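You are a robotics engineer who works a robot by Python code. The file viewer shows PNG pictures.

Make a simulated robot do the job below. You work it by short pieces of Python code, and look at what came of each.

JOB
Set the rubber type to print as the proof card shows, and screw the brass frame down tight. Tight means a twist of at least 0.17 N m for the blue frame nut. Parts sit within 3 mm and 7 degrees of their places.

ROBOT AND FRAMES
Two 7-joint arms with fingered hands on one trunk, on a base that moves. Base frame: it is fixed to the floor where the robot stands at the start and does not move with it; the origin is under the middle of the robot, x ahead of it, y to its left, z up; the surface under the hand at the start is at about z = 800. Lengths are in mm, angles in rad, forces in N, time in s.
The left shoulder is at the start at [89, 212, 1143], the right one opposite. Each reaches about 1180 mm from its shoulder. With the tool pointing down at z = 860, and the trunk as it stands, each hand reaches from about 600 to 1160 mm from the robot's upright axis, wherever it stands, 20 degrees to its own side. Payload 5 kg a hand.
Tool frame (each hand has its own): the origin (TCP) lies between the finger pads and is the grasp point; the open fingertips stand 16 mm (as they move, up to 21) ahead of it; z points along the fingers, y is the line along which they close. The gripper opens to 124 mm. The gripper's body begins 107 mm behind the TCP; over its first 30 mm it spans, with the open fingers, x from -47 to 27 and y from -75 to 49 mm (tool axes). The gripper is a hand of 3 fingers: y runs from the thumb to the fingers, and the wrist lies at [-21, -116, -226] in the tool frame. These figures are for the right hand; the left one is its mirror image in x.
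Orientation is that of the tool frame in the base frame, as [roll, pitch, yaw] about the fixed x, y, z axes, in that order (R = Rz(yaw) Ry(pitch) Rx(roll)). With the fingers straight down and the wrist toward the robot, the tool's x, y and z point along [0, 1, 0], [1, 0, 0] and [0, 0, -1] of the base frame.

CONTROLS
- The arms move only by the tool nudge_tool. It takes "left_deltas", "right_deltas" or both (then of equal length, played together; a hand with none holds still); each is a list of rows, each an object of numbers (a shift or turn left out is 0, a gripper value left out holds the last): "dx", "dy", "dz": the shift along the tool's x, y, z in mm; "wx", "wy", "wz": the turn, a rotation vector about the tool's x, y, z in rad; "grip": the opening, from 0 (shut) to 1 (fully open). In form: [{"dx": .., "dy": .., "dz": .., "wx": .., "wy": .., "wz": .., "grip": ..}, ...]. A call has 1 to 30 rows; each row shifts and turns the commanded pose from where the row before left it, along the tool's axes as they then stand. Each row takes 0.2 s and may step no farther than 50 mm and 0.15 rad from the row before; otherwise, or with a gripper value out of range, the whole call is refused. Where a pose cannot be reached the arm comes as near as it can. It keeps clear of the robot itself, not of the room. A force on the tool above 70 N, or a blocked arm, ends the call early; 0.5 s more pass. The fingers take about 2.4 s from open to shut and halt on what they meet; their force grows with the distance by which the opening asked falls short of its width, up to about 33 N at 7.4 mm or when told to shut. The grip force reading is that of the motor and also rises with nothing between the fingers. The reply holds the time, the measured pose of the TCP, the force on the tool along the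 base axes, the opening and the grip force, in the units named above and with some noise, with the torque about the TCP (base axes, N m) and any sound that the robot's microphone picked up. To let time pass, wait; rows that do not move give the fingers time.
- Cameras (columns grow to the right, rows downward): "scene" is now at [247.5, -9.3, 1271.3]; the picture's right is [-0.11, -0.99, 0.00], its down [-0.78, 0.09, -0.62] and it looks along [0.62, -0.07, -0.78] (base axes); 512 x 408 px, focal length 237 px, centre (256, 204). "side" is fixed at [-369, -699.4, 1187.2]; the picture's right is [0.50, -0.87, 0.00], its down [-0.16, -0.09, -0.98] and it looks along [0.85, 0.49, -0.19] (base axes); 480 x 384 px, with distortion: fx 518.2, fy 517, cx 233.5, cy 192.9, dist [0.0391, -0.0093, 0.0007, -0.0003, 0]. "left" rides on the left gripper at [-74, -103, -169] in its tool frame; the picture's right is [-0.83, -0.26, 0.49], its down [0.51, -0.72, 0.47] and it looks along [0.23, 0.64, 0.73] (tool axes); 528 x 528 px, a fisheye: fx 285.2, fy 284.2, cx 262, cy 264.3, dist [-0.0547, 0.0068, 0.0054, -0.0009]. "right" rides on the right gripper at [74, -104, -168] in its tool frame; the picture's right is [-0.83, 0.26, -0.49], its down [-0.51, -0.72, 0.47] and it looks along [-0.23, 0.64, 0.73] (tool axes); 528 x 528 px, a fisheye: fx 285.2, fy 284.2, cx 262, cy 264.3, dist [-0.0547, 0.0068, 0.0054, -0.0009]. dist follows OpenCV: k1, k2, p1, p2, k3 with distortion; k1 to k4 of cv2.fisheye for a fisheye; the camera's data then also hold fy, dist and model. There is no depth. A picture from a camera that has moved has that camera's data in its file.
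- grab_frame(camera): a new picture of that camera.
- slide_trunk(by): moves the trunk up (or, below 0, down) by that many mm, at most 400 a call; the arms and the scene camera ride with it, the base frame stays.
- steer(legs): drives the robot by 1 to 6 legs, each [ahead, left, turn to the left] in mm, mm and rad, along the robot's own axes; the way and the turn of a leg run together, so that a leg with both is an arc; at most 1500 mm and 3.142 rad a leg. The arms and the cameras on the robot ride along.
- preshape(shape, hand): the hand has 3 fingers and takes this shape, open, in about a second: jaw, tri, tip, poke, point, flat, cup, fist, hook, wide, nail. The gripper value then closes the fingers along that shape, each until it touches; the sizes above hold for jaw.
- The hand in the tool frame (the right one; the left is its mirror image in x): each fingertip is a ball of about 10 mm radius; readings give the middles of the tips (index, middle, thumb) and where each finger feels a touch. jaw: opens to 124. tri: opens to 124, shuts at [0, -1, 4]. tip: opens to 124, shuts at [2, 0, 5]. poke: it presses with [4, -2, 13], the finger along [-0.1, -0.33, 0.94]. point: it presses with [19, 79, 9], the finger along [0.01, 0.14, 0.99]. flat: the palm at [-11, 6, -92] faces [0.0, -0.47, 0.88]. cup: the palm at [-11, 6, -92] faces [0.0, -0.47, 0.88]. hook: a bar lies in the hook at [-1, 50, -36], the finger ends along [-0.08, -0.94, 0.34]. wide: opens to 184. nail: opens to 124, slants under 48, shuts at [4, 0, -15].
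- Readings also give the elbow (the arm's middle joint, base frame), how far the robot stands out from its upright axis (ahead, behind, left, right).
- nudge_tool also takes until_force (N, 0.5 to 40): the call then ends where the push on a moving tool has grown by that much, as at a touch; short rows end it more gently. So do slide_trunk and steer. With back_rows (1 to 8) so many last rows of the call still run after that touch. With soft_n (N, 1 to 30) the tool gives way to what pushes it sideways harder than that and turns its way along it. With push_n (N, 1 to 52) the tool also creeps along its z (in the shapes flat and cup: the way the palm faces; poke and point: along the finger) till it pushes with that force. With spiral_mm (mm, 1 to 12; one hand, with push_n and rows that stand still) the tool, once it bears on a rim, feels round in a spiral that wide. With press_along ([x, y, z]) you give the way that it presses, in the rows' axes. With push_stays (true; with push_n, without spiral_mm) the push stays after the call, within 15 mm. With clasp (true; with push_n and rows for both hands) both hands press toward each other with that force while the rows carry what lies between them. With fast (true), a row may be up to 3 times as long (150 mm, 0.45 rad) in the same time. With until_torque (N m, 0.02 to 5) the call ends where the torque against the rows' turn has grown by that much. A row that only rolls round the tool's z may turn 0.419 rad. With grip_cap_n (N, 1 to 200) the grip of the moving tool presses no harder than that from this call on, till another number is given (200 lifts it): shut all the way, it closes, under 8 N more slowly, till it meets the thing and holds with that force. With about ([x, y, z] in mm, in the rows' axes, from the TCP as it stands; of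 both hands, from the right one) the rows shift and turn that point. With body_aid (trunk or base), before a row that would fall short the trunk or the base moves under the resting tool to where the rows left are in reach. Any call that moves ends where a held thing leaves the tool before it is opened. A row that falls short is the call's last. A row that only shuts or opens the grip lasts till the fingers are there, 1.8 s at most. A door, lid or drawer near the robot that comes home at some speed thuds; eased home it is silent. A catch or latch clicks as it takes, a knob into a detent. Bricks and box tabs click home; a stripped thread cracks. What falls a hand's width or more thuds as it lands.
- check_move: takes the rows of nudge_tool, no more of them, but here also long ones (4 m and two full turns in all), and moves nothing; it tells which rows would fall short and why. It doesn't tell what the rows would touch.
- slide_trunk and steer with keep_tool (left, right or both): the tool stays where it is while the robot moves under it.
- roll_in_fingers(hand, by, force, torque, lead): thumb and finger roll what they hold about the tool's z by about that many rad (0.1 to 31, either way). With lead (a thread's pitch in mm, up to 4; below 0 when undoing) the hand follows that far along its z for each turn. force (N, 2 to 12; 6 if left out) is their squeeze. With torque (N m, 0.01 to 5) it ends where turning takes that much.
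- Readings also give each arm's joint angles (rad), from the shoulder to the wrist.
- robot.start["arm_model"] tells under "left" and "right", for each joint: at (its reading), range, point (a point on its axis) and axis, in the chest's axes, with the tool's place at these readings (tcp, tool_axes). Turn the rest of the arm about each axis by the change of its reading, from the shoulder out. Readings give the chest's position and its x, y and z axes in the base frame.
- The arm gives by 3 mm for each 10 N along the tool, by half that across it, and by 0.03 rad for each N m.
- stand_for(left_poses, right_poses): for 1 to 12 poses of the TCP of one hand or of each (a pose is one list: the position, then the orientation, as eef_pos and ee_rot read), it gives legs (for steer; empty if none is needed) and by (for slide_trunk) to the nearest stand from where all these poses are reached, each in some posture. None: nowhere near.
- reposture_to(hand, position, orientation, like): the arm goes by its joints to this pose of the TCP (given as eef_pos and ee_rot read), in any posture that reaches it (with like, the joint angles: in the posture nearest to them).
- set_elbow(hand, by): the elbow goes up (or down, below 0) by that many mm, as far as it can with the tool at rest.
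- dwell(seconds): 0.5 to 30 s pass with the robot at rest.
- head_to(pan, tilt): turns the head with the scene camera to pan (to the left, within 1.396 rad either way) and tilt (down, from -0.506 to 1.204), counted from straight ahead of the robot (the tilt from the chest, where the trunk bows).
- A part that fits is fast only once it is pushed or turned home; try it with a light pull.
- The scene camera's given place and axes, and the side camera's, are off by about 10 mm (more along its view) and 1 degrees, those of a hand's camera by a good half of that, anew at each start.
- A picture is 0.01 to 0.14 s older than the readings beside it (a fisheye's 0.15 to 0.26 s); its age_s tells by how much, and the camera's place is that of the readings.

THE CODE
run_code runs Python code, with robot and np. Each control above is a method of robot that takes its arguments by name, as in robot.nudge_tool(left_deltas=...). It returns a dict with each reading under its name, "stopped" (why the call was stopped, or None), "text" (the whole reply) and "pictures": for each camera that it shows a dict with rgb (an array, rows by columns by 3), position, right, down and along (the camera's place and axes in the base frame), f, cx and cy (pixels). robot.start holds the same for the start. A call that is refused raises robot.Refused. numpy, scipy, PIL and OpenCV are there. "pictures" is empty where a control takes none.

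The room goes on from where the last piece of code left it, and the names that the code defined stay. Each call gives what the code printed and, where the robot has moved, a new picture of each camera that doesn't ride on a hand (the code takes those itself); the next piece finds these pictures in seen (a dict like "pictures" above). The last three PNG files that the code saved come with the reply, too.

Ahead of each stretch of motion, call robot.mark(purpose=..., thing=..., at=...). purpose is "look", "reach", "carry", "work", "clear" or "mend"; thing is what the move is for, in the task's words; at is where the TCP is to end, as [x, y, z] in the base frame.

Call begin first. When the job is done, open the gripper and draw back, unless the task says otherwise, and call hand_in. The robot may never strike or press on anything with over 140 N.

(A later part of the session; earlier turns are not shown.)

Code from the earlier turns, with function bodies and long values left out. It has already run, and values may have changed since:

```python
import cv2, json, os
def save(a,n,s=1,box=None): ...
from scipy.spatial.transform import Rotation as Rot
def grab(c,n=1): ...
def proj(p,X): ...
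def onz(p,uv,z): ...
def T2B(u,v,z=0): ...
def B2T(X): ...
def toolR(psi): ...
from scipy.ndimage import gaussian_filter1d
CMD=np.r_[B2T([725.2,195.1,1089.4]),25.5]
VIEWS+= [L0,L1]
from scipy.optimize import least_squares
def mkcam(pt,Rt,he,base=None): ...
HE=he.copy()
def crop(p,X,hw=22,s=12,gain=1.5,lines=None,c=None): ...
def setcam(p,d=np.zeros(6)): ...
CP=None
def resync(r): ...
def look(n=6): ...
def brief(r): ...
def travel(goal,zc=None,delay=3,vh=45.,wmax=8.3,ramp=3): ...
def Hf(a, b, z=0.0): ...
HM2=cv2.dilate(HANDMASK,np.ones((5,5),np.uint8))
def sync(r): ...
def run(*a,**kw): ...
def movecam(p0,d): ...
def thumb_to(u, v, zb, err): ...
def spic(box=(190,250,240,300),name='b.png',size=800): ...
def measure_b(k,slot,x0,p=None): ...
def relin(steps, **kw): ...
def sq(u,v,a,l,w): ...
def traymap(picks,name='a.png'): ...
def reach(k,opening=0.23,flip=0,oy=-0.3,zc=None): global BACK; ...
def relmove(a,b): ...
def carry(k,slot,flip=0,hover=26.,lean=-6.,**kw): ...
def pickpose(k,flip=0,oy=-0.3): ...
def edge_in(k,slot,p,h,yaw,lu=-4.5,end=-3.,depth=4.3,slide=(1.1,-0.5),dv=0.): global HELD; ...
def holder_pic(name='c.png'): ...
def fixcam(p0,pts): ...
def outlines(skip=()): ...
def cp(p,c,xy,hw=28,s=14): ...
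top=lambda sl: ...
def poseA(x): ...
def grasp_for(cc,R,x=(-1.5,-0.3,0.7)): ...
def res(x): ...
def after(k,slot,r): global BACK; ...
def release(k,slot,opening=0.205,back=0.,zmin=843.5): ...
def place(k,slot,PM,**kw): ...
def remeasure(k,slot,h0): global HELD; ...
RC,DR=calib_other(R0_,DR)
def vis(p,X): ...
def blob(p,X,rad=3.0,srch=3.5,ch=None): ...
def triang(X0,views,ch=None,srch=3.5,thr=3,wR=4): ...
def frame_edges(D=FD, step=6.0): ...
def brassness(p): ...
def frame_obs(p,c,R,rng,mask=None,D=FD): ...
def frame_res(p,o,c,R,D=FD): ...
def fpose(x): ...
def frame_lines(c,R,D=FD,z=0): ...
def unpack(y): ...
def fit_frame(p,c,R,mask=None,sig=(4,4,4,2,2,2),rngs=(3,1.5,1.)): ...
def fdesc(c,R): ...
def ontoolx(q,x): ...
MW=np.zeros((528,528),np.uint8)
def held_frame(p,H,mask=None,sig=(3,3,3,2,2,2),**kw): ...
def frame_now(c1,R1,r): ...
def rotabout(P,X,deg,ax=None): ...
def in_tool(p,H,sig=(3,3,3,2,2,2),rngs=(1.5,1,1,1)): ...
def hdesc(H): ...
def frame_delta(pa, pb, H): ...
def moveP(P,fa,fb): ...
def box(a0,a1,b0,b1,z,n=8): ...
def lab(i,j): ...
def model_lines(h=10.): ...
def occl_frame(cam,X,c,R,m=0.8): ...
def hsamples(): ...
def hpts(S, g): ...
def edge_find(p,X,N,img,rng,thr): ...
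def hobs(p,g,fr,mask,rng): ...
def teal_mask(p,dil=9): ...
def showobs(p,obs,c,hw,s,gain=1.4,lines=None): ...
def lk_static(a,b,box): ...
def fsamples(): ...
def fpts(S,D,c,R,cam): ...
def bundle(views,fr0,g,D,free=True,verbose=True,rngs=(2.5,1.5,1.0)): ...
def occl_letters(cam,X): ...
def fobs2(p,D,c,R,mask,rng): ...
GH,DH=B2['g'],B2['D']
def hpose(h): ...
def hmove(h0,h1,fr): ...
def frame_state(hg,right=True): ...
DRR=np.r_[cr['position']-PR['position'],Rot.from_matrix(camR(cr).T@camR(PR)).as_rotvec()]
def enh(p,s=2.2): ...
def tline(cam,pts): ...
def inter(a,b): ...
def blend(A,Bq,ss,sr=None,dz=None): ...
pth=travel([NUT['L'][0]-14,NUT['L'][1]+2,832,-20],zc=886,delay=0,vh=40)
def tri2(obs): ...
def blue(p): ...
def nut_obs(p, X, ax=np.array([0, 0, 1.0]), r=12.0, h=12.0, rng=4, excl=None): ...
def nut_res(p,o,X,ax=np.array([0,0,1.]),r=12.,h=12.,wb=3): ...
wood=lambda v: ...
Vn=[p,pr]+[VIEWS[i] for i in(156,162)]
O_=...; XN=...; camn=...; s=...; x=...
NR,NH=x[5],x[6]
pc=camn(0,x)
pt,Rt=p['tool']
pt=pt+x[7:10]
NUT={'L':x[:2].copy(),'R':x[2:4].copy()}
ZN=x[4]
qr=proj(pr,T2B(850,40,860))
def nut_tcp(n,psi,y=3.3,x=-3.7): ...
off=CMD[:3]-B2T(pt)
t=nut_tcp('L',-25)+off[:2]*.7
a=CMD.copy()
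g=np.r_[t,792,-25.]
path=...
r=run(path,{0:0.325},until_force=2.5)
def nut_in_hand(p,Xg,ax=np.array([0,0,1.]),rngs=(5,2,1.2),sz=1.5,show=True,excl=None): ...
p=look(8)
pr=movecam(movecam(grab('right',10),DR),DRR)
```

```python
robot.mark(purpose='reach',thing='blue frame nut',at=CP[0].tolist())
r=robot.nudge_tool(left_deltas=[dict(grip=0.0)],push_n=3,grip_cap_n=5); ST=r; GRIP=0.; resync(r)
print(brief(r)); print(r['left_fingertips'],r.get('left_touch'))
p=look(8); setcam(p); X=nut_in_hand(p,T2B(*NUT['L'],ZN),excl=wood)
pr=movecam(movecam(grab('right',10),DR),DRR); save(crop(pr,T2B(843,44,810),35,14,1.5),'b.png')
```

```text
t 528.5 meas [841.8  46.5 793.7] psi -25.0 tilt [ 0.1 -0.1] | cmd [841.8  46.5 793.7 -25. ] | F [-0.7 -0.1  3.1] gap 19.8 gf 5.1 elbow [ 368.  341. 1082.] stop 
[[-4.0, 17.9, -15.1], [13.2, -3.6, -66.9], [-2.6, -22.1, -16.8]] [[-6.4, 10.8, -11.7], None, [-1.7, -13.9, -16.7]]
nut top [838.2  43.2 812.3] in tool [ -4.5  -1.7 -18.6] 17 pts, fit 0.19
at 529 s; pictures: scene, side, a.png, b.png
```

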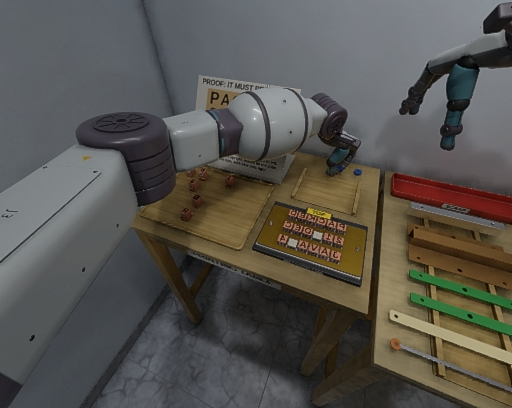

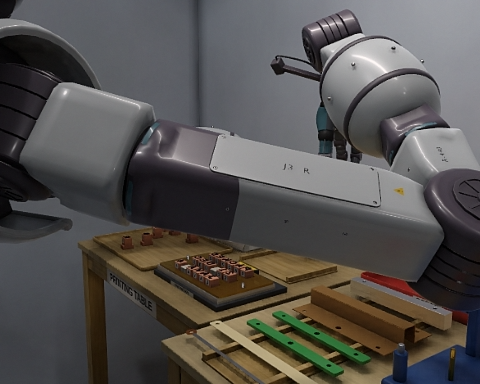

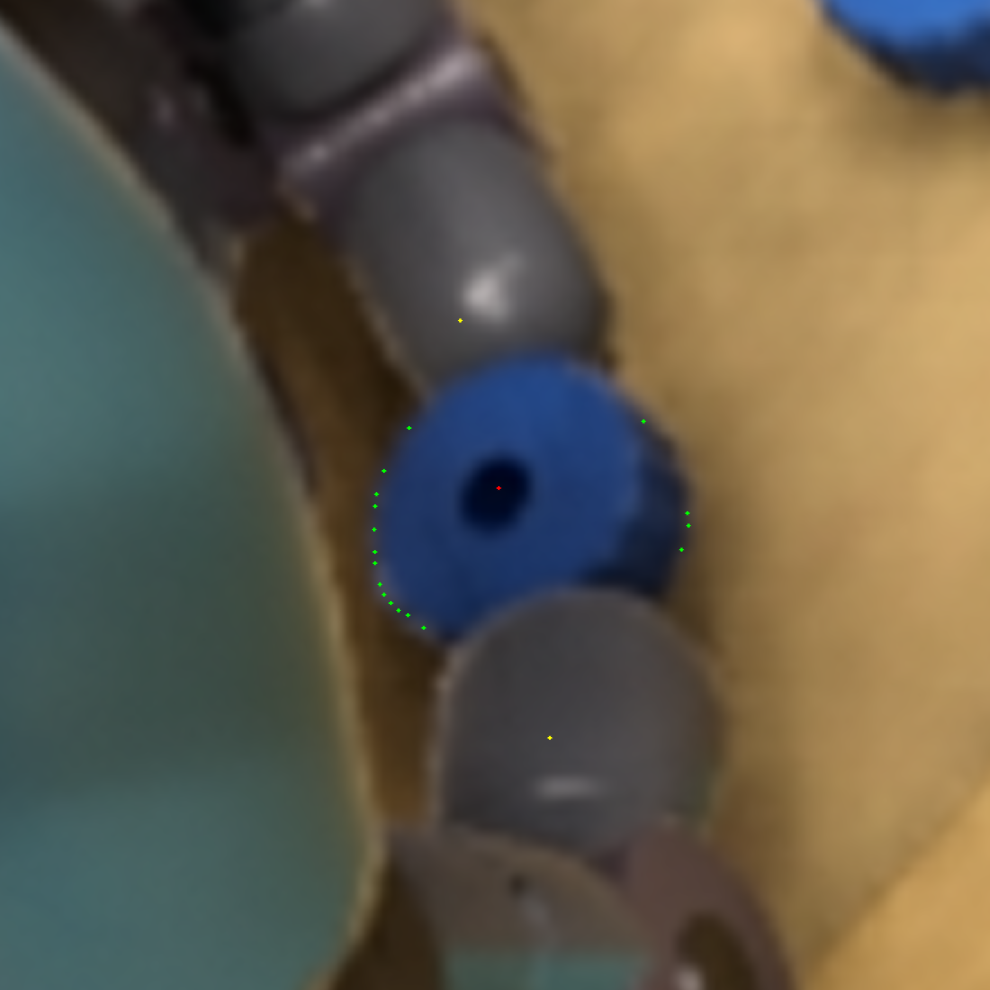

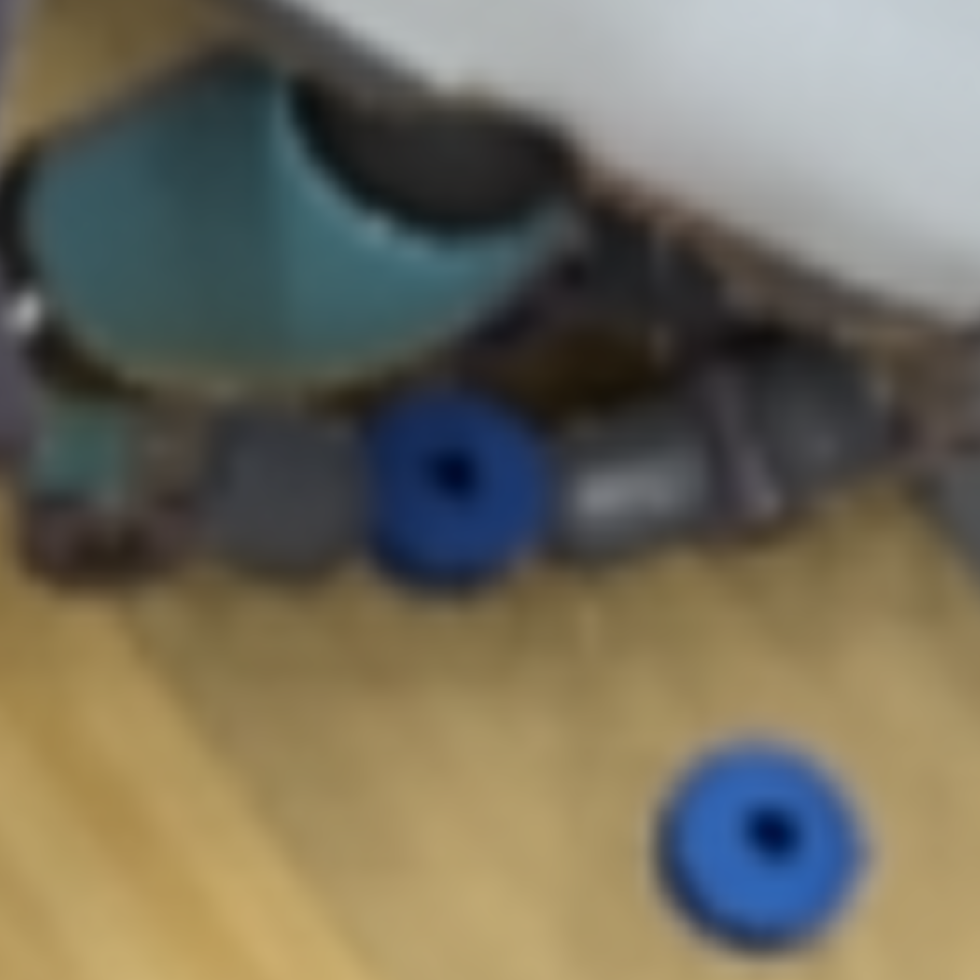

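```python
STUD={'L':B2T(Hf(0,103.5))[:2],'R':B2T(Hf(0,-103.5))[:2]}
NH_=np.array([-4.,-1.6])
def over(xy,psi,nh=None): 
    nh=NH_ if nh is None else nh
    return np.array(xy)-B2T(toolR(psi)@[nh[0],nh[1],0])[:2]
def carry_nut(stud,psi,z=838,off=(1.3,-.5)):
    t=over(STUD[stud],psi)+off; a=CMD.copy(); g=np.r_[t,z,psi]
    s=[0,0,.004,.02,.06,.14,.25,.37,.49,.61,.73,.84,.92,.97,.995,1,1]; zz=[4,12,20,30,41,51,58,62,64,64,64,63,60,56,None,None,None]
    zs=[a[2]+k for k in zz[:-3]]+[z+7,z+2.5,z]
    robot.mark(purpose='carry',thing='blue frame nut',at=T2B(*g[:3]).tolist())
    return run([CP]+[np.r_[a[:2]+(g[:2]-a[:2])*k,zk,a[3]+(g[3]-a[3])*k] for k,zk in zip(s,zs)],None)
r=carry_nut('L',8)
print(r['left_fingertips'],r.get('left_touch'))
p=look(10); setcam(p); pt,Rt=p['tool']; X=nut_in_hand(p,pt+Rt@[-4.5,-1.7,-18.],excl=None)
save(crop(p,None,170,3.2,1.3,model_lines(),c=(275,300)),'b.png')
spic((150,230,290,320),'c.png',1100)
```

```text
t 532.3 meas [527.4 174.  838.3] psi 8.0 tilt [-0.4  0.3] | cmd [528.8 172.8 838.    8. ] | F [ 0.4  0.6 -0.7] gap 19.1 gf 5.4 elbow [ 211.  563. 1131.] stop  {'left_touch': [[-4.7, 9.7, -15.3], None, [-1.7, -12.6, -17.5]]}
[[-4.0, 17.9, -15.1], [12.6, -3.3, -69.2], [-2.6, -22.1, -16.8]] [[-4.7, 9.7, -15.3], None, [-1.7, -12.6, -17.5]]
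nut top [526.8 168.1 856.9] in tool [ -4.9  -2.1 -18.7] 37 pts, fit 0.25
at 532 s; pictures: scene, side, a.png, b.png, c.png
```

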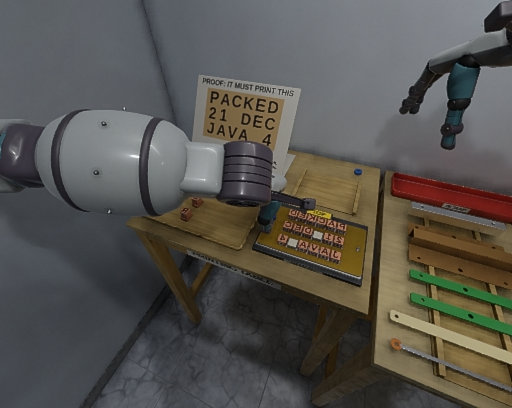

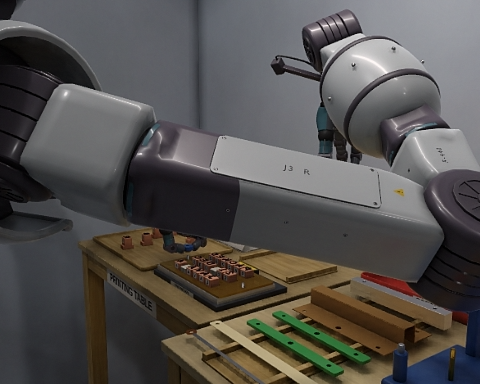

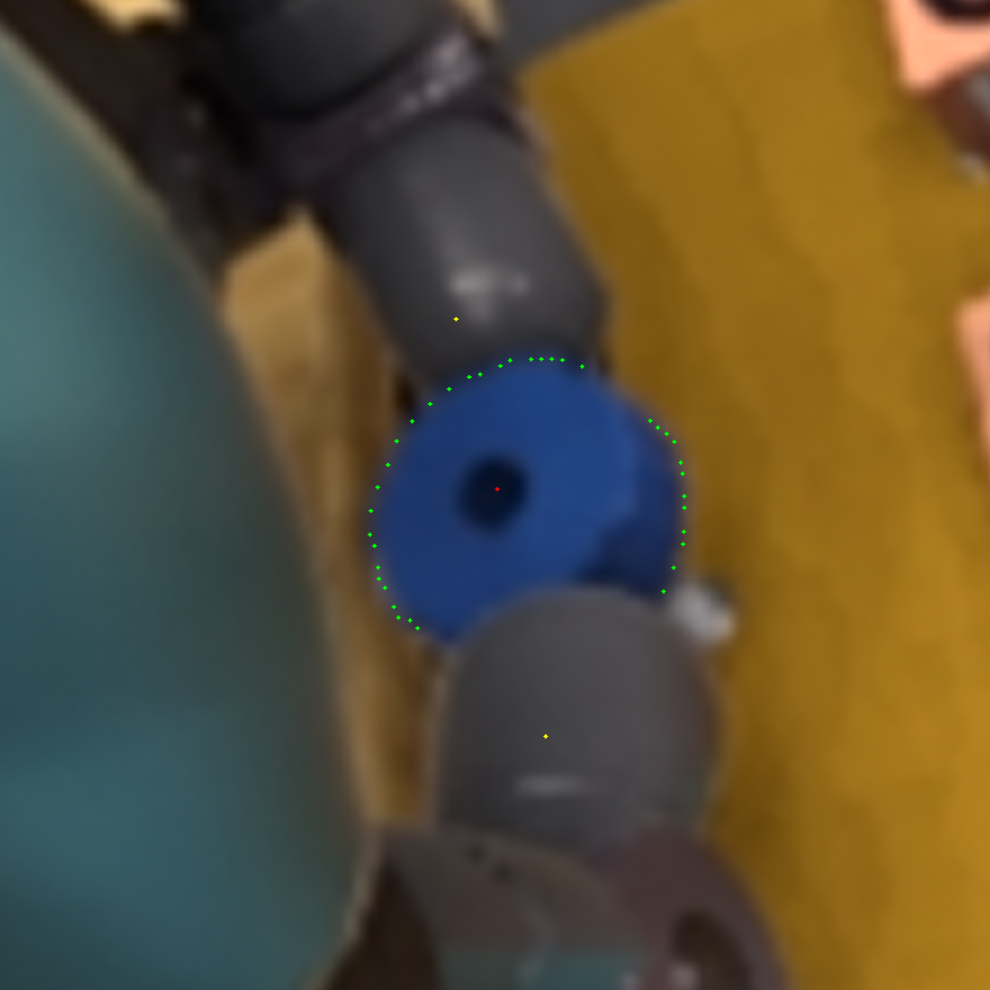

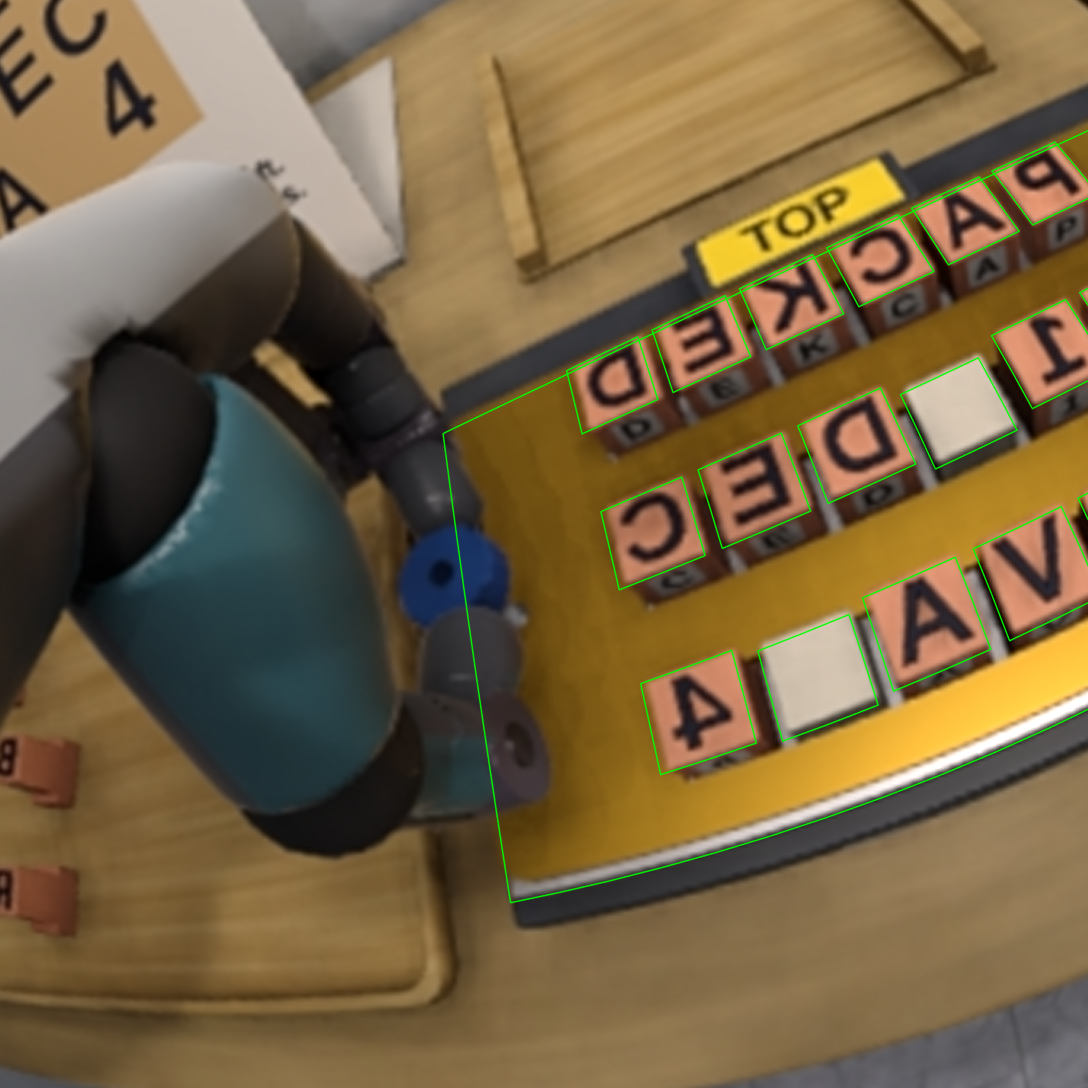

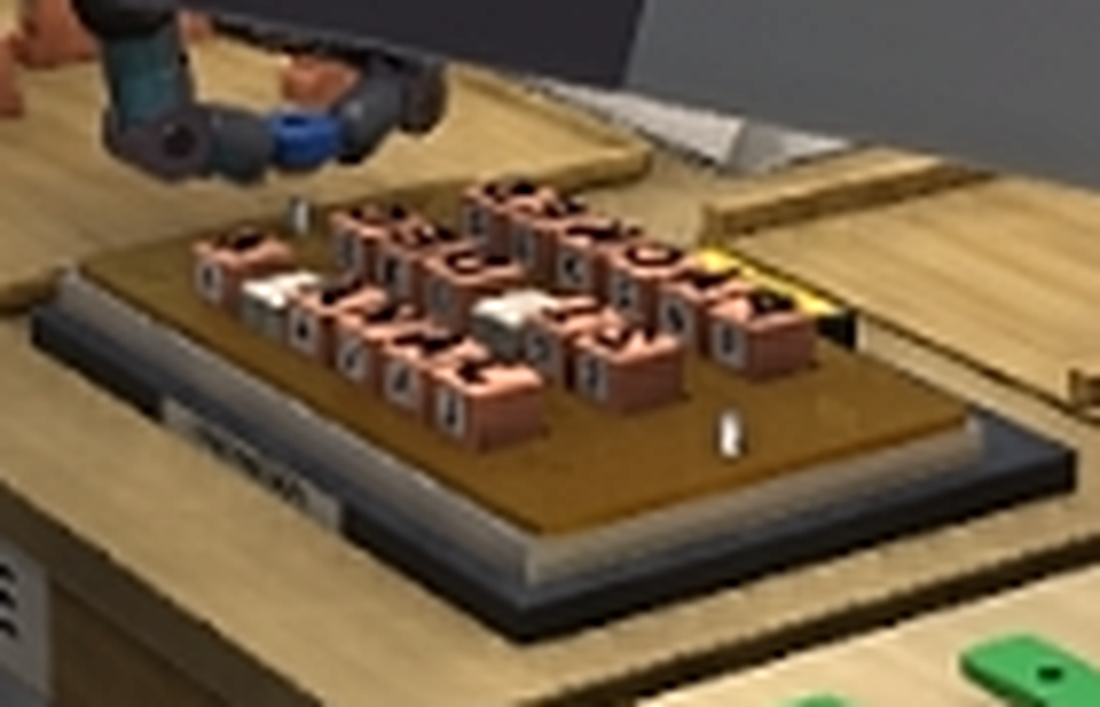

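```python
def ringpts(X,ax,r,n=120):
    e1=np.cross(ax,[1,0,0.]); e1/=np.linalg.norm(e1); e2=np.cross(ax,e1); a=np.linspace(0,2*np.pi,n,endpoint=False); N=np.cos(a)[:,None]*e1+np.sin(a)[:,None]*e2
    return X+r*N,N
def nut_edges(p,X,ax,r,h,rb,rng):
    f=p['f32'].astype(np.float32); Bc=f[...,2].copy(); ch=(f[...,2]-f[...,0])/(f[...,2]+f[...,0]+12)*150; cam=p['position']; pt,Rt=p['tool']
    tips=[pt+Rt@np.array(t_) for t_ in p['st']['left_fingertips'][::2]]
    out=[]
    def free(P):
        t=tips[1]+Rt@[-1.,0.5,0]; d=P-cam; d/=np.linalg.norm(d,axis=1)[:,None]; w=t-cam
        return np.linalg.norm(np.cross(d,w),axis=1)>11.5
    P,N=ringpts(X,ax,r,90); fa=((cam-P)*N).sum(1)/np.linalg.norm(cam-P,axis=1); idx=np.arange(90)
    for kind,PP,sel,img,thr,sgn in((0,P,(fa<-.05)&free(P),ch,8,1),(0,P,(fa>.3)&free(P),Bc,4,1),(1,P-ax*h,(fa>.08)&free(P-ax*h),ch,7,1),(2,ringpts(X,ax,rb,90)[0],idx%4==0,-Bc,6,1)):
        if sel.sum()==0: continue
        T=np.cross(N[sel],ax); q=proj(p,PP[sel]); ok,Q,n=edge_find(p,PP[sel],N[sel],img,rng,thr)
        out+=[(kind,i,*qq,*nn) for i,qq,nn in zip(idx[sel][ok],Q[ok],n[ok])]
    return np.array(out)
def nut_eres(p,E,X,ax,r,h,rb):
    P,N=ringpts(X,ax,1.,90); k=E[:,0].astype(int); i=E[:,1].astype(int)
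    Y=X+N[i]*np.array([r,r,rb])[k][:,None]-ax*h*(k==1)[:,None]
    return ((proj(p,Y)-E[:,2:4])*E[:,4:6]).sum(1)
def nut_fit(p,x0,sig,show=None):
    # x: top centre in the tool (3), tilt of the up axis toward tool x, y (deg), r, h, bore r
    pt,Rt=p['tool']; x=np.array(x0,float); sig=np.array(sig,float)
    def un(x):
        a=np.array([np.tan(np.radians(x[3])),np.tan(np.radians(x[4])),-1.]); return pt+Rt@x[:3],Rt@a/np.linalg.norm(a),x[5],x[6],x[7]
    for rng in(3,2,1.3,1.):
        E=nut_edges(p,*un(x),rng)
        s=least_squares(lambda y:np.r_[nut_eres(p,E,*un(y))/.25,(y-x0)/sig],x,loss='soft_l1'); x=s.x
    cov=np.linalg.inv(s.jac.T@s.jac); print('nut',x.round(2),'+-',np.sqrt(np.diag(cov)).round(1),len(E),'fit %.2f'%np.median(np.abs(nut_eres(p,E,*un(x)))))
    X,ax,r,h,rb=un(x); rr=lambda P:np.r_[P,P[:1]]
    im=showobs(p,[(E[:,2:4],(255,0,255))],proj(p,X-ax*4),30,9,2.0,[rr(ringpts(X,ax,r)[0]),rr(ringpts(X-ax*h,ax,r)[0])])
    return x,im
ims=[]
for v,x0 in((VIEWS[-3],[-3,3.5,-15.5,0,0,12,10.5,2.7]),(VIEWS[-2],[-3.5,-.5,-16.5,0,0,12,10.5,2.7])):
    x,im=nut_fit(v,x0,[5,5,.7,.3,.3,1,2,1]); ims.append(im)
xT=x
x,im=nut_fit(p,xT,[3,3,1,15,15,.02,.02,.1]); ims.append(im); save(np.hstack(ims),'a.png')
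```

```text
nut [ -3.71   2.71 -15.47  -3.61   0.05  11.89   8.96   3.05] +- [0.3 0.5 0.7 0.6 0.3 0.1 0.1 0.1] 125 fit 0.18
nut [ -3.81  -0.51 -16.5   -1.95   0.4   12.39   7.39   3.  ] +- [0.3 0.5 0.7 0.7 0.5 0.1 0.2 0.1] 99 fit 0.27
nut [ -4.05  -0.5  -16.32  -1.45   1.84  12.38   7.39   2.99] +- [0.2 0.3 0.5 0.5 0.7 0.  0.  0.1] 97 fit 0.19
at 532 s; pictures: a.png
```

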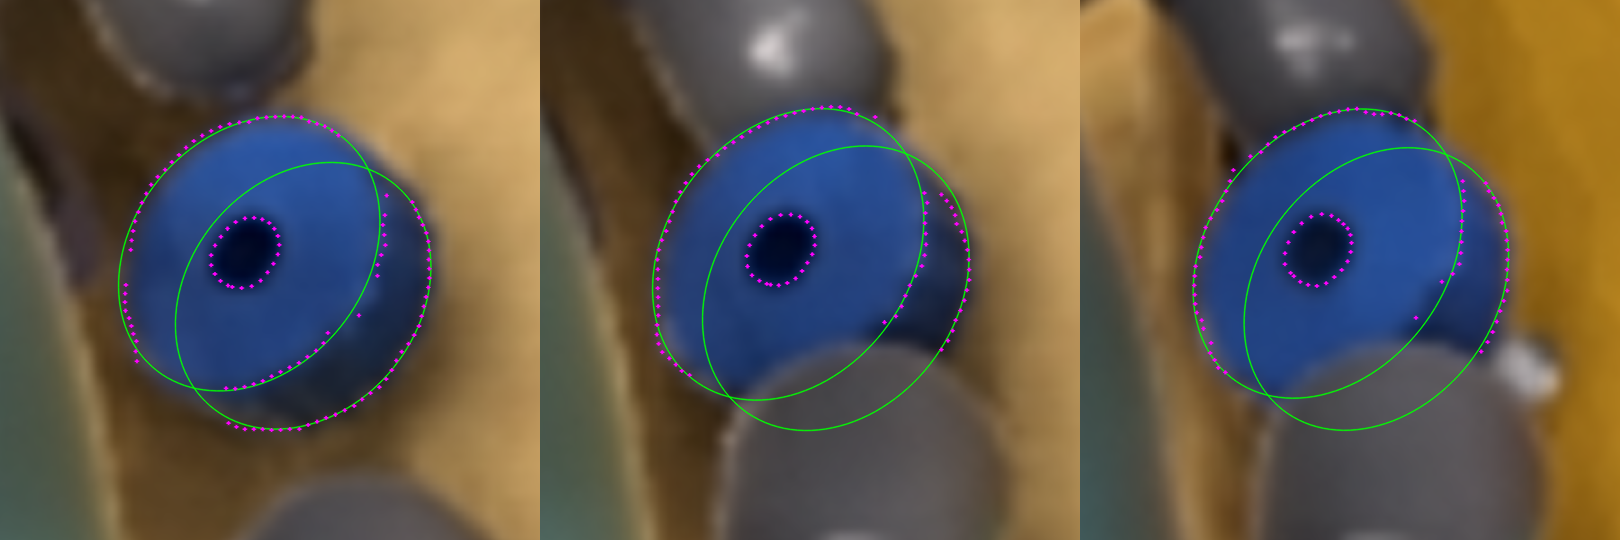

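```python
FFLAT=hpose([0,0,4,0,0,0])
def handmask(p):
    m=cv2.dilate(HM2.astype(np.uint8),np.ones((5,5),np.uint8))|teal_mask(p,7); f=p['f32']
    return m|cv2.dilate(((f[...,2]>f[...,0]*1.5)&(f[...,2]>40)).astype(np.uint8),np.ones((9,9),np.uint8))
def loc_holder(p,mask=None,verbose=True):
    setcam(p); mask=handmask(p) if mask is None else mask; d=np.zeros(6)
    for rng in(3,2,1.2,1.):
        S,Q,N=hobs(p,GH,None,mask,rng); keep=(S[:,5]>=0)|((S[:,5]==-1)&(S[:,0]<0)); S,Q,N=S[keep],Q[keep],N[keep]; X,_=hpts(S,GH)
        def res(d):
            c=mkcam(p['tp'][0]+d[:3],Rot.from_rotvec(d[3:]).as_matrix()@p['tp'][1],HE); e=((proj(c,X)-Q)*N).sum(1)/.3
            return np.r_[np.sign(e)*np.sqrt(np.log1p(e**2))*.6,d[:3]/2,d[3:]/.005]
        s=least_squares(res,d,x_scale=[1,1,1,.004,.004,.004]); d=s.x; setcam(p,d)
    if verbose: print('tool true',B2T(p['tool'][0]).round(2),'cmd',p['cmd'].round(1),'pts',len(X),'fit %.2f'%np.median(np.abs(((proj(p,X)-Q)*N).sum(1))),'rot',np.degrees(d[3:]).round(2))
    return p
loc_holder(p)
print([(i,VIEWS[i]['st']['t']) for i in range(len(VIEWS)-7,len(VIEWS))])
def stud_lines(xy,h=14,r=2.6):
    X=T2B(*xy,824.); up=np.array([0,0,1.]); rr=lambda P:np.r_[P,P[:1]]
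    return [rr(ringpts(X,up,3.5,24)[0]),rr(ringpts(X+up*(h-4),up,r,24)[0])]
v1=loc_holder(VIEWS[-5],MW); v2=loc_holder(VIEWS[-6],MW)
ims=[crop(v,T2B(*STUD[k],828),11,18,1.5,stud_lines(STUD[k])) for v,k in((p,'L'),(v1,'L'),(v1,'R'),(v2,'R'))]
ims2=[crop(v,T2B(*STUD[k],828),11,18,1.5) for v,k in((p,'L'),(v1,'L'),(v1,'R'),(v2,'R'))]
save(np.vstack([np.hstack(ims),np.hstack(ims2)]),'a.png')
pt,Rt=p['tool']; print('nut axis',B2T(pt+Rt@[-4.1,-1,-6]).round(2),'stud',STUD['L'].round(2))
```

```text
tool true [526.84 174.26 837.85] cmd [528.8 172.8 838.    8. ] pts 576 fit 0.18 rot [-0.19 -0.39  0.02]
[(184, 503.7), (185, 504.7), (186, 507.3), (187, 523.6), (188, 526.4), (189, 528.5), (190, 532.3)]
tool true [543.98  60.54 884.18] cmd [545.   61.  886.   -3.7] pts 408 fit 0.14 rot [-0.22 -0.37 -0.04]
tool true [506.99  62.36 848.03] cmd [508.6  64.1 848.5  -1.5] pts 372 fit 0.16 rot [-0.15  0.15  0.25]
nut axis [526.41 170.03 843.83] stud [526.49 169.11]
at 532 s; pictures: a.png
```

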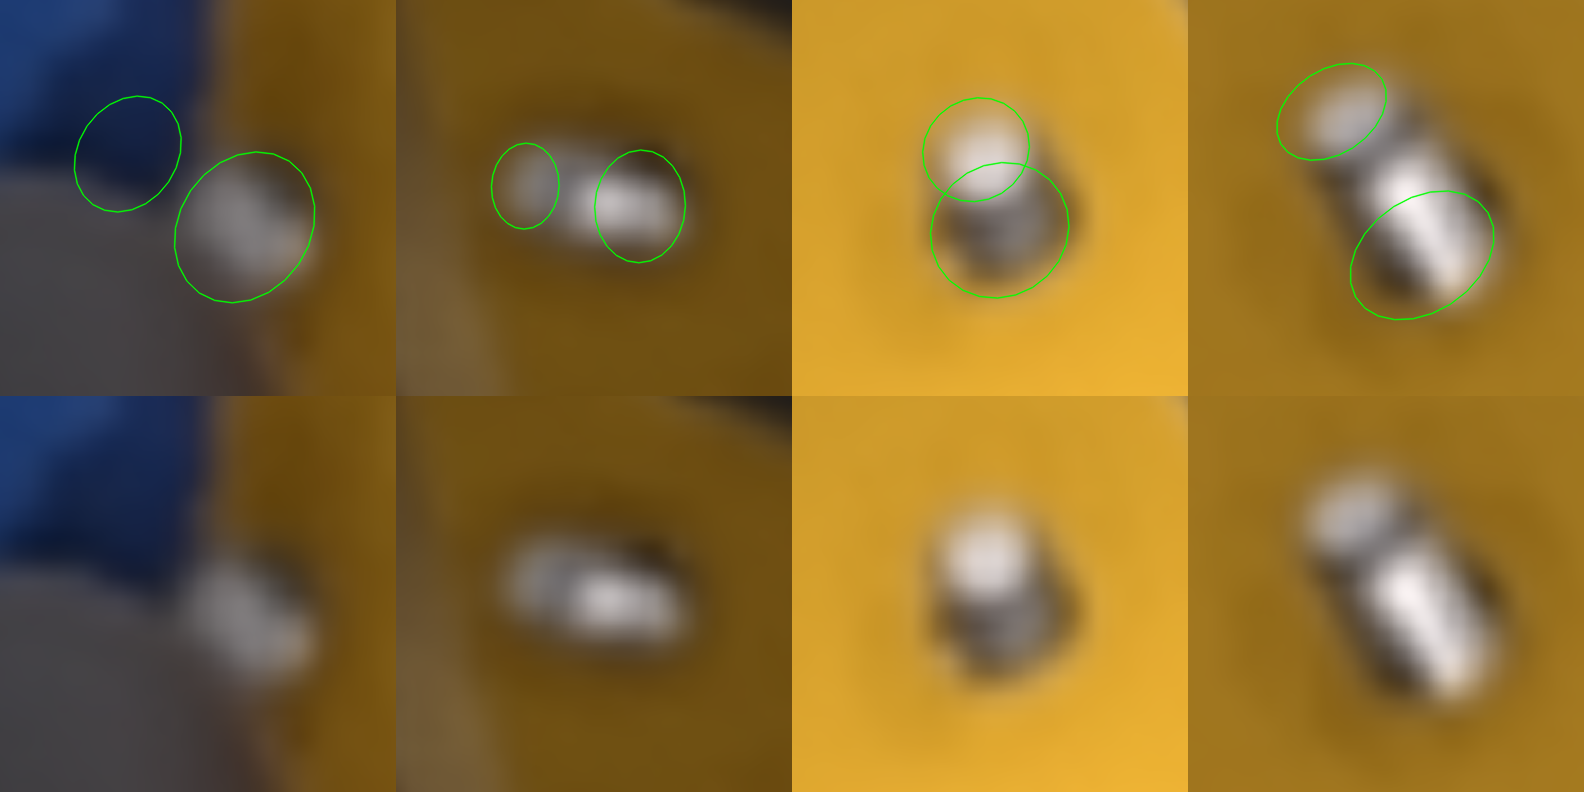

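```python
STUD={'L':B2T(Hf(0,103.9))[:2],'R':B2T(Hf(0,-104.0))[:2]}
a=CMD.copy(); d=STUD['L']-B2T(pt+Rt@[-4.1,-1,-6])[:2]; print(d)
robot.mark(purpose='carry',thing='blue frame nut',at=T2B(a[0]+d[0],a[1]+d[1],a[2]-12).tolist())
r=run([CP]+[np.r_[a[:2]+d,a[2]-k,a[3]] for k in(3.5,7,9,10.5,12,13.5,15,16.5,18)],None,until_force=2)
print(r['left_fingertips'],r.get('left_touch'),[l for l in r['text'].split('\n') if 'sound' in l or 'heard' in l])
def nut_state(x0,name='a.png'):
    p=look(10); loc_holder(p); x,im=nut_fit(p,x0,[3,3,1.2,15,15,.02,.02,.1]); pt,Rt=p['tool']
    print('nut top centre',B2T(pt+Rt@x[:3]).round(2)); return p,x,im
xN=x.copy(); p,x,im=nut_state(xN)
save(np.hstack([im,crop(p,p['tool'][0],70,540/140,1.5)]),'a.png'); spic((165,232,215,272),'c.png',900)
```

```text
[ 0.07487933 -0.52172123]
t 534.1 meas [529.1 174.3 825.8] psi 8.0 tilt [-0.3 -0.1] | cmd [528.9 172.3 825.8   8. ] | F [2.8 0.6 0.2] gap 18.5 gf 5.3 elbow [ 205.  568. 1120.] stop stopped in row 7 (left hand): the force on the tool changed by as much as w {'left_touch': [[-6.3, 9.6, -14.4], None, [-3.2, -13.6, -15.4]]}
[[-6.2, 17.4, -13.9], [12.6, -3.3, -69.2], [-2.6, -23.6, -16.3]] [[-6.3, 9.6, -14.4], None, [-3.2, -13.6, -15.4]] []
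tool true [527.1  173.97 824.94] cmd [528.9 172.3 825.8   8. ] pts 614 fit 0.22 rot [-0.25 -0.17 -0.01]
nut [ -4.31  -0.51 -15.49  -4.21   0.98  12.38   7.4    3.  ] +- [0.3 0.4 0.6 0.5 0.6 0.  0.  0.1] 101 fit 0.22
nut top centre [527.17 169.69 840.44]
at 534 s; pictures: scene, side, a.png, c.png
```

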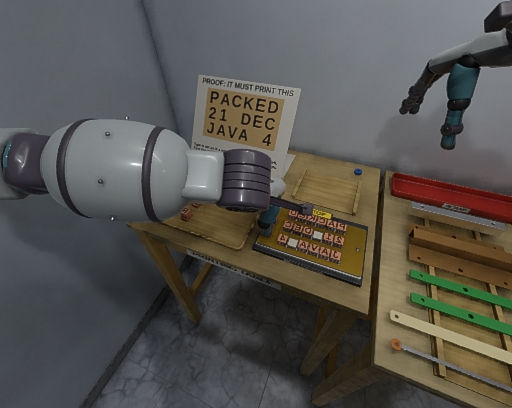

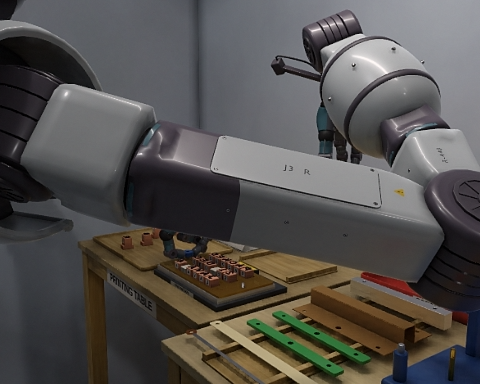

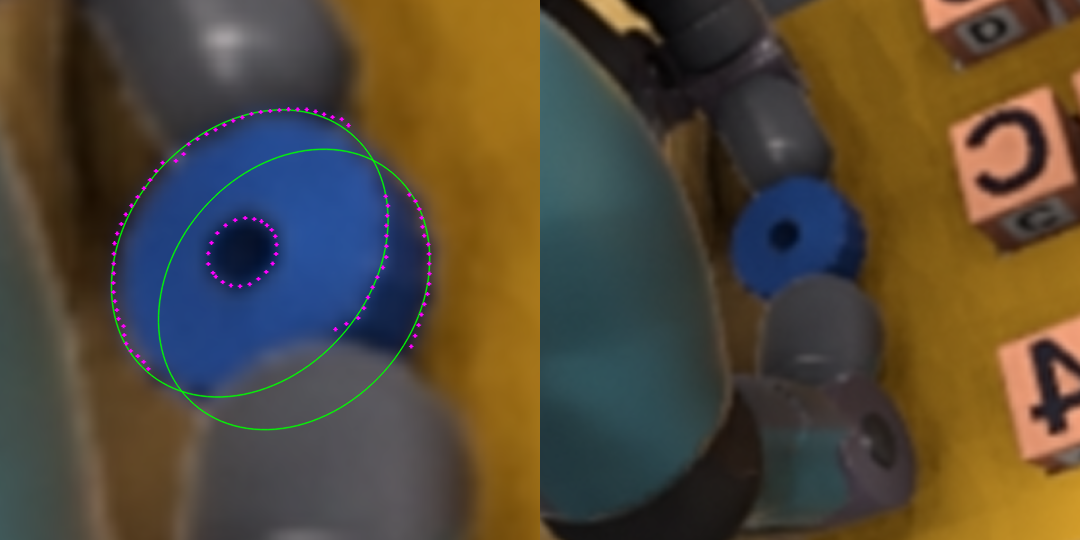

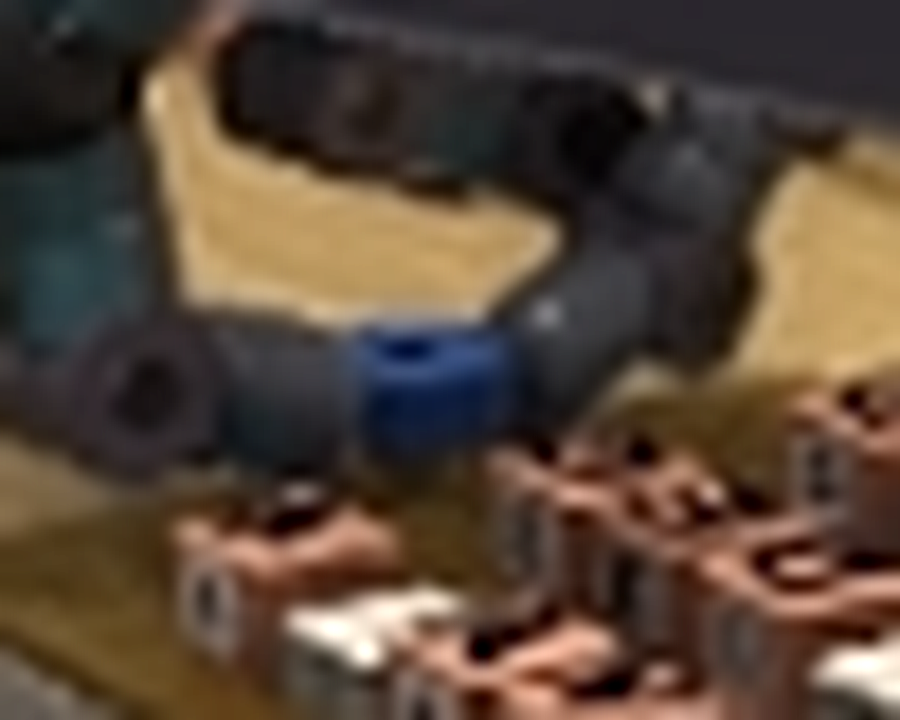

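```python
robot.mark(purpose='work',thing='blue frame nut',at=(CP[0]-[0,0,1]).tolist())
r=robot.roll_in_fingers(hand='left',by=6.28,force=6,torque=0.1,lead=1.0); ST=r
print('\n'.join(l for l in r['text'].split('\n') if not l.startswith(('right_','chest','robot x','stands','head','trunk'))))
resync(r)
p,x,im=nut_state(x)
save(np.hstack([im,crop(p,p['tool'][0],70,540/140,1.5)]),'a.png'); spic((165,232,215,272),'c.png',900)
```

```text
t: 560.5
left_eef_pos: [551.0, -71.3, 824.4]
left_ee_rot: [-3.139, 0.001, 1.266]
left_contact_force: [-0.1, 0.1, 0.5]
left_torque: [-0.03, 0.0, 0.01]
left_finger_gap: 26.9
left_finger_force: 0.0
left_shape: nail
left_fingertips: [[-5.6, 23.1, -13.9], [13.1, -3.3, -59.7], [-4.2, -26.4, -15.7]]
left_joint angles: [2.101, 0.572, -1.747, 2.168, 0.777, -1.295, 1.445]
left_elbow: [429.3, 421.7, 1120.9]
fingers rolled: 6.266
strokes: 13
tool true [526.7  173.72 823.91] cmd [528.  172.9 824.4   8. ] pts 617 fit 0.21 rot [-0.18 -0.18 -0.03]
nut [ -4.18  -0.56 -15.68   1.14  -2.41  12.37   7.41   2.95] +- [0.3 0.4 0.6 0.6 0.6 0.  0.  0.1] 106 fit 0.23
nut top centre [526.69 169.55 839.6 ]
at 560 s; pictures: scene, side, a.png, c.png
```

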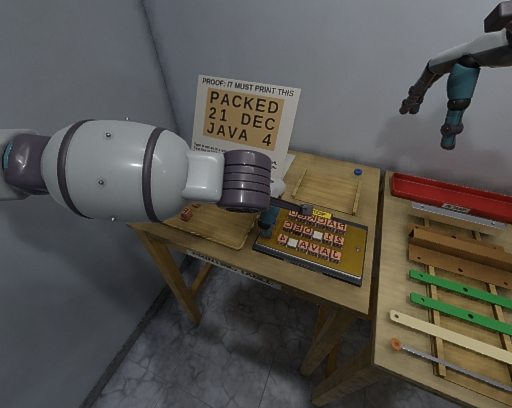

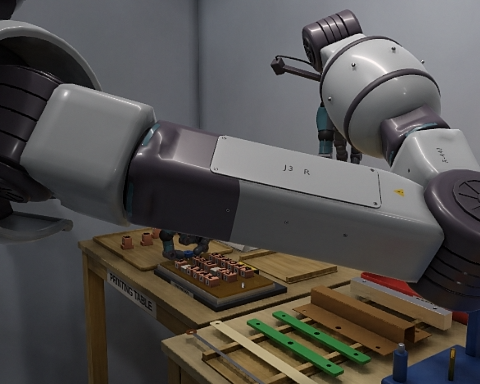

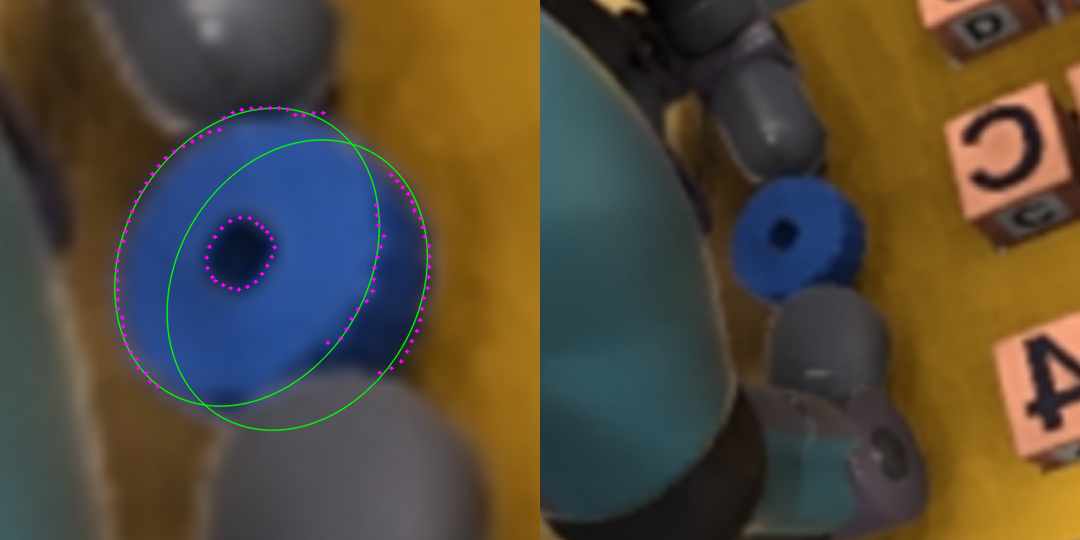

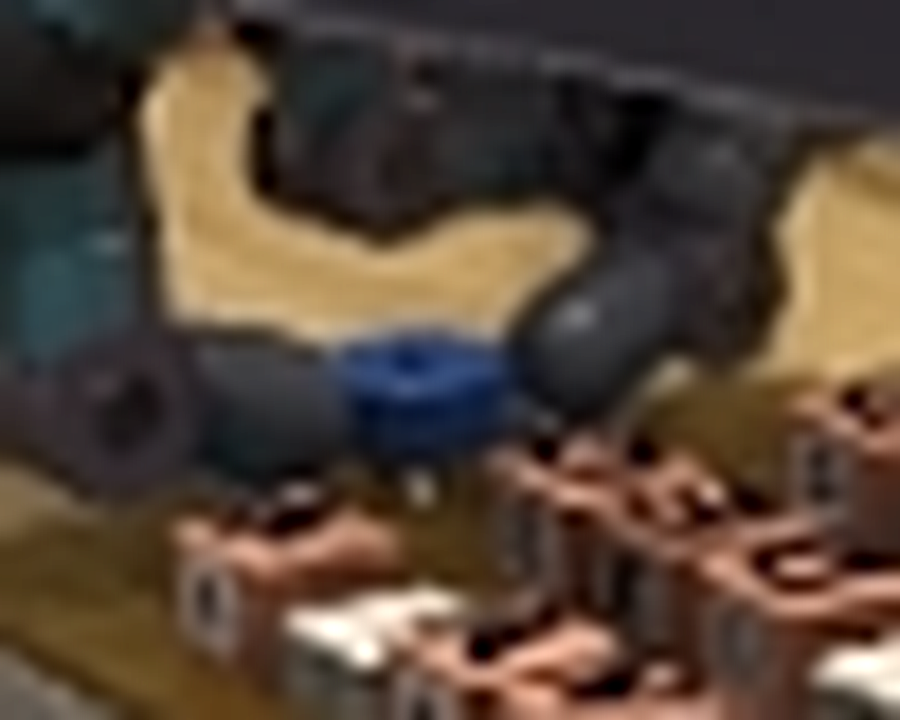

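```python
def roll(by,force,torque,lead):
    global ST
    kw=dict(hand='left',by=by,force=force,torque=torque)
    if lead: kw['lead']=lead
    r=robot.roll_in_fingers(**kw); ST=r; resync(r)
    print('; '.join(l for l in r['text'].split('\n') if not l.startswith(('right_','chest','robot x','stands','head','trunk','left_joint','left_elbow','left_shape','left joints'))))
    return r
robot.mark(purpose='work',thing='blue frame nut',at=(CP[0]-[0,0,2]).tolist())
r=roll(31,6,0.1,0.85)
p,x,im=nut_state(x)
save(np.hstack([im,crop(p,p['tool'][0],70,540/140,1.5)]),'a.png'); spic((165,232,215,272),'c.png',900)
```

```text
t: 624.5; left_eef_pos: [550.8, -71.0, 828.6]; left_ee_rot: [3.14, 0.006, 1.269]; left_contact_force: [-0.5, 0.6, -0.2]; left_torque: [0.01, 0.0, 0.04]; left_finger_gap: 41.9; left_finger_force: 0.1; left_fingertips: [[-3.6, 30.7, -15.5], [13.2, -4.2, -56.9], [-3.3, -31.4, -17.5]]; fingers rolled: 15.272; strokes: 26; stopped: the twist at the wrist rose to the torque asked for
tool true [530.83 172.59 826.57] cmd [527.7 173.  828.6   8.2] pts 346 fit 0.21 rot [-0.09  0.01 -0.44]
nut [ -3.23  -0.85 -11.12  -0.54  -0.37  12.36   7.42   2.96] +- [0.3 0.4 0.7 0.6 0.6 0.  0.  0.1] 117 fit 0.25
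nut top centre [530.39 169.36 837.71]
at 624 s; pictures: scene, side, a.png, c.png
```

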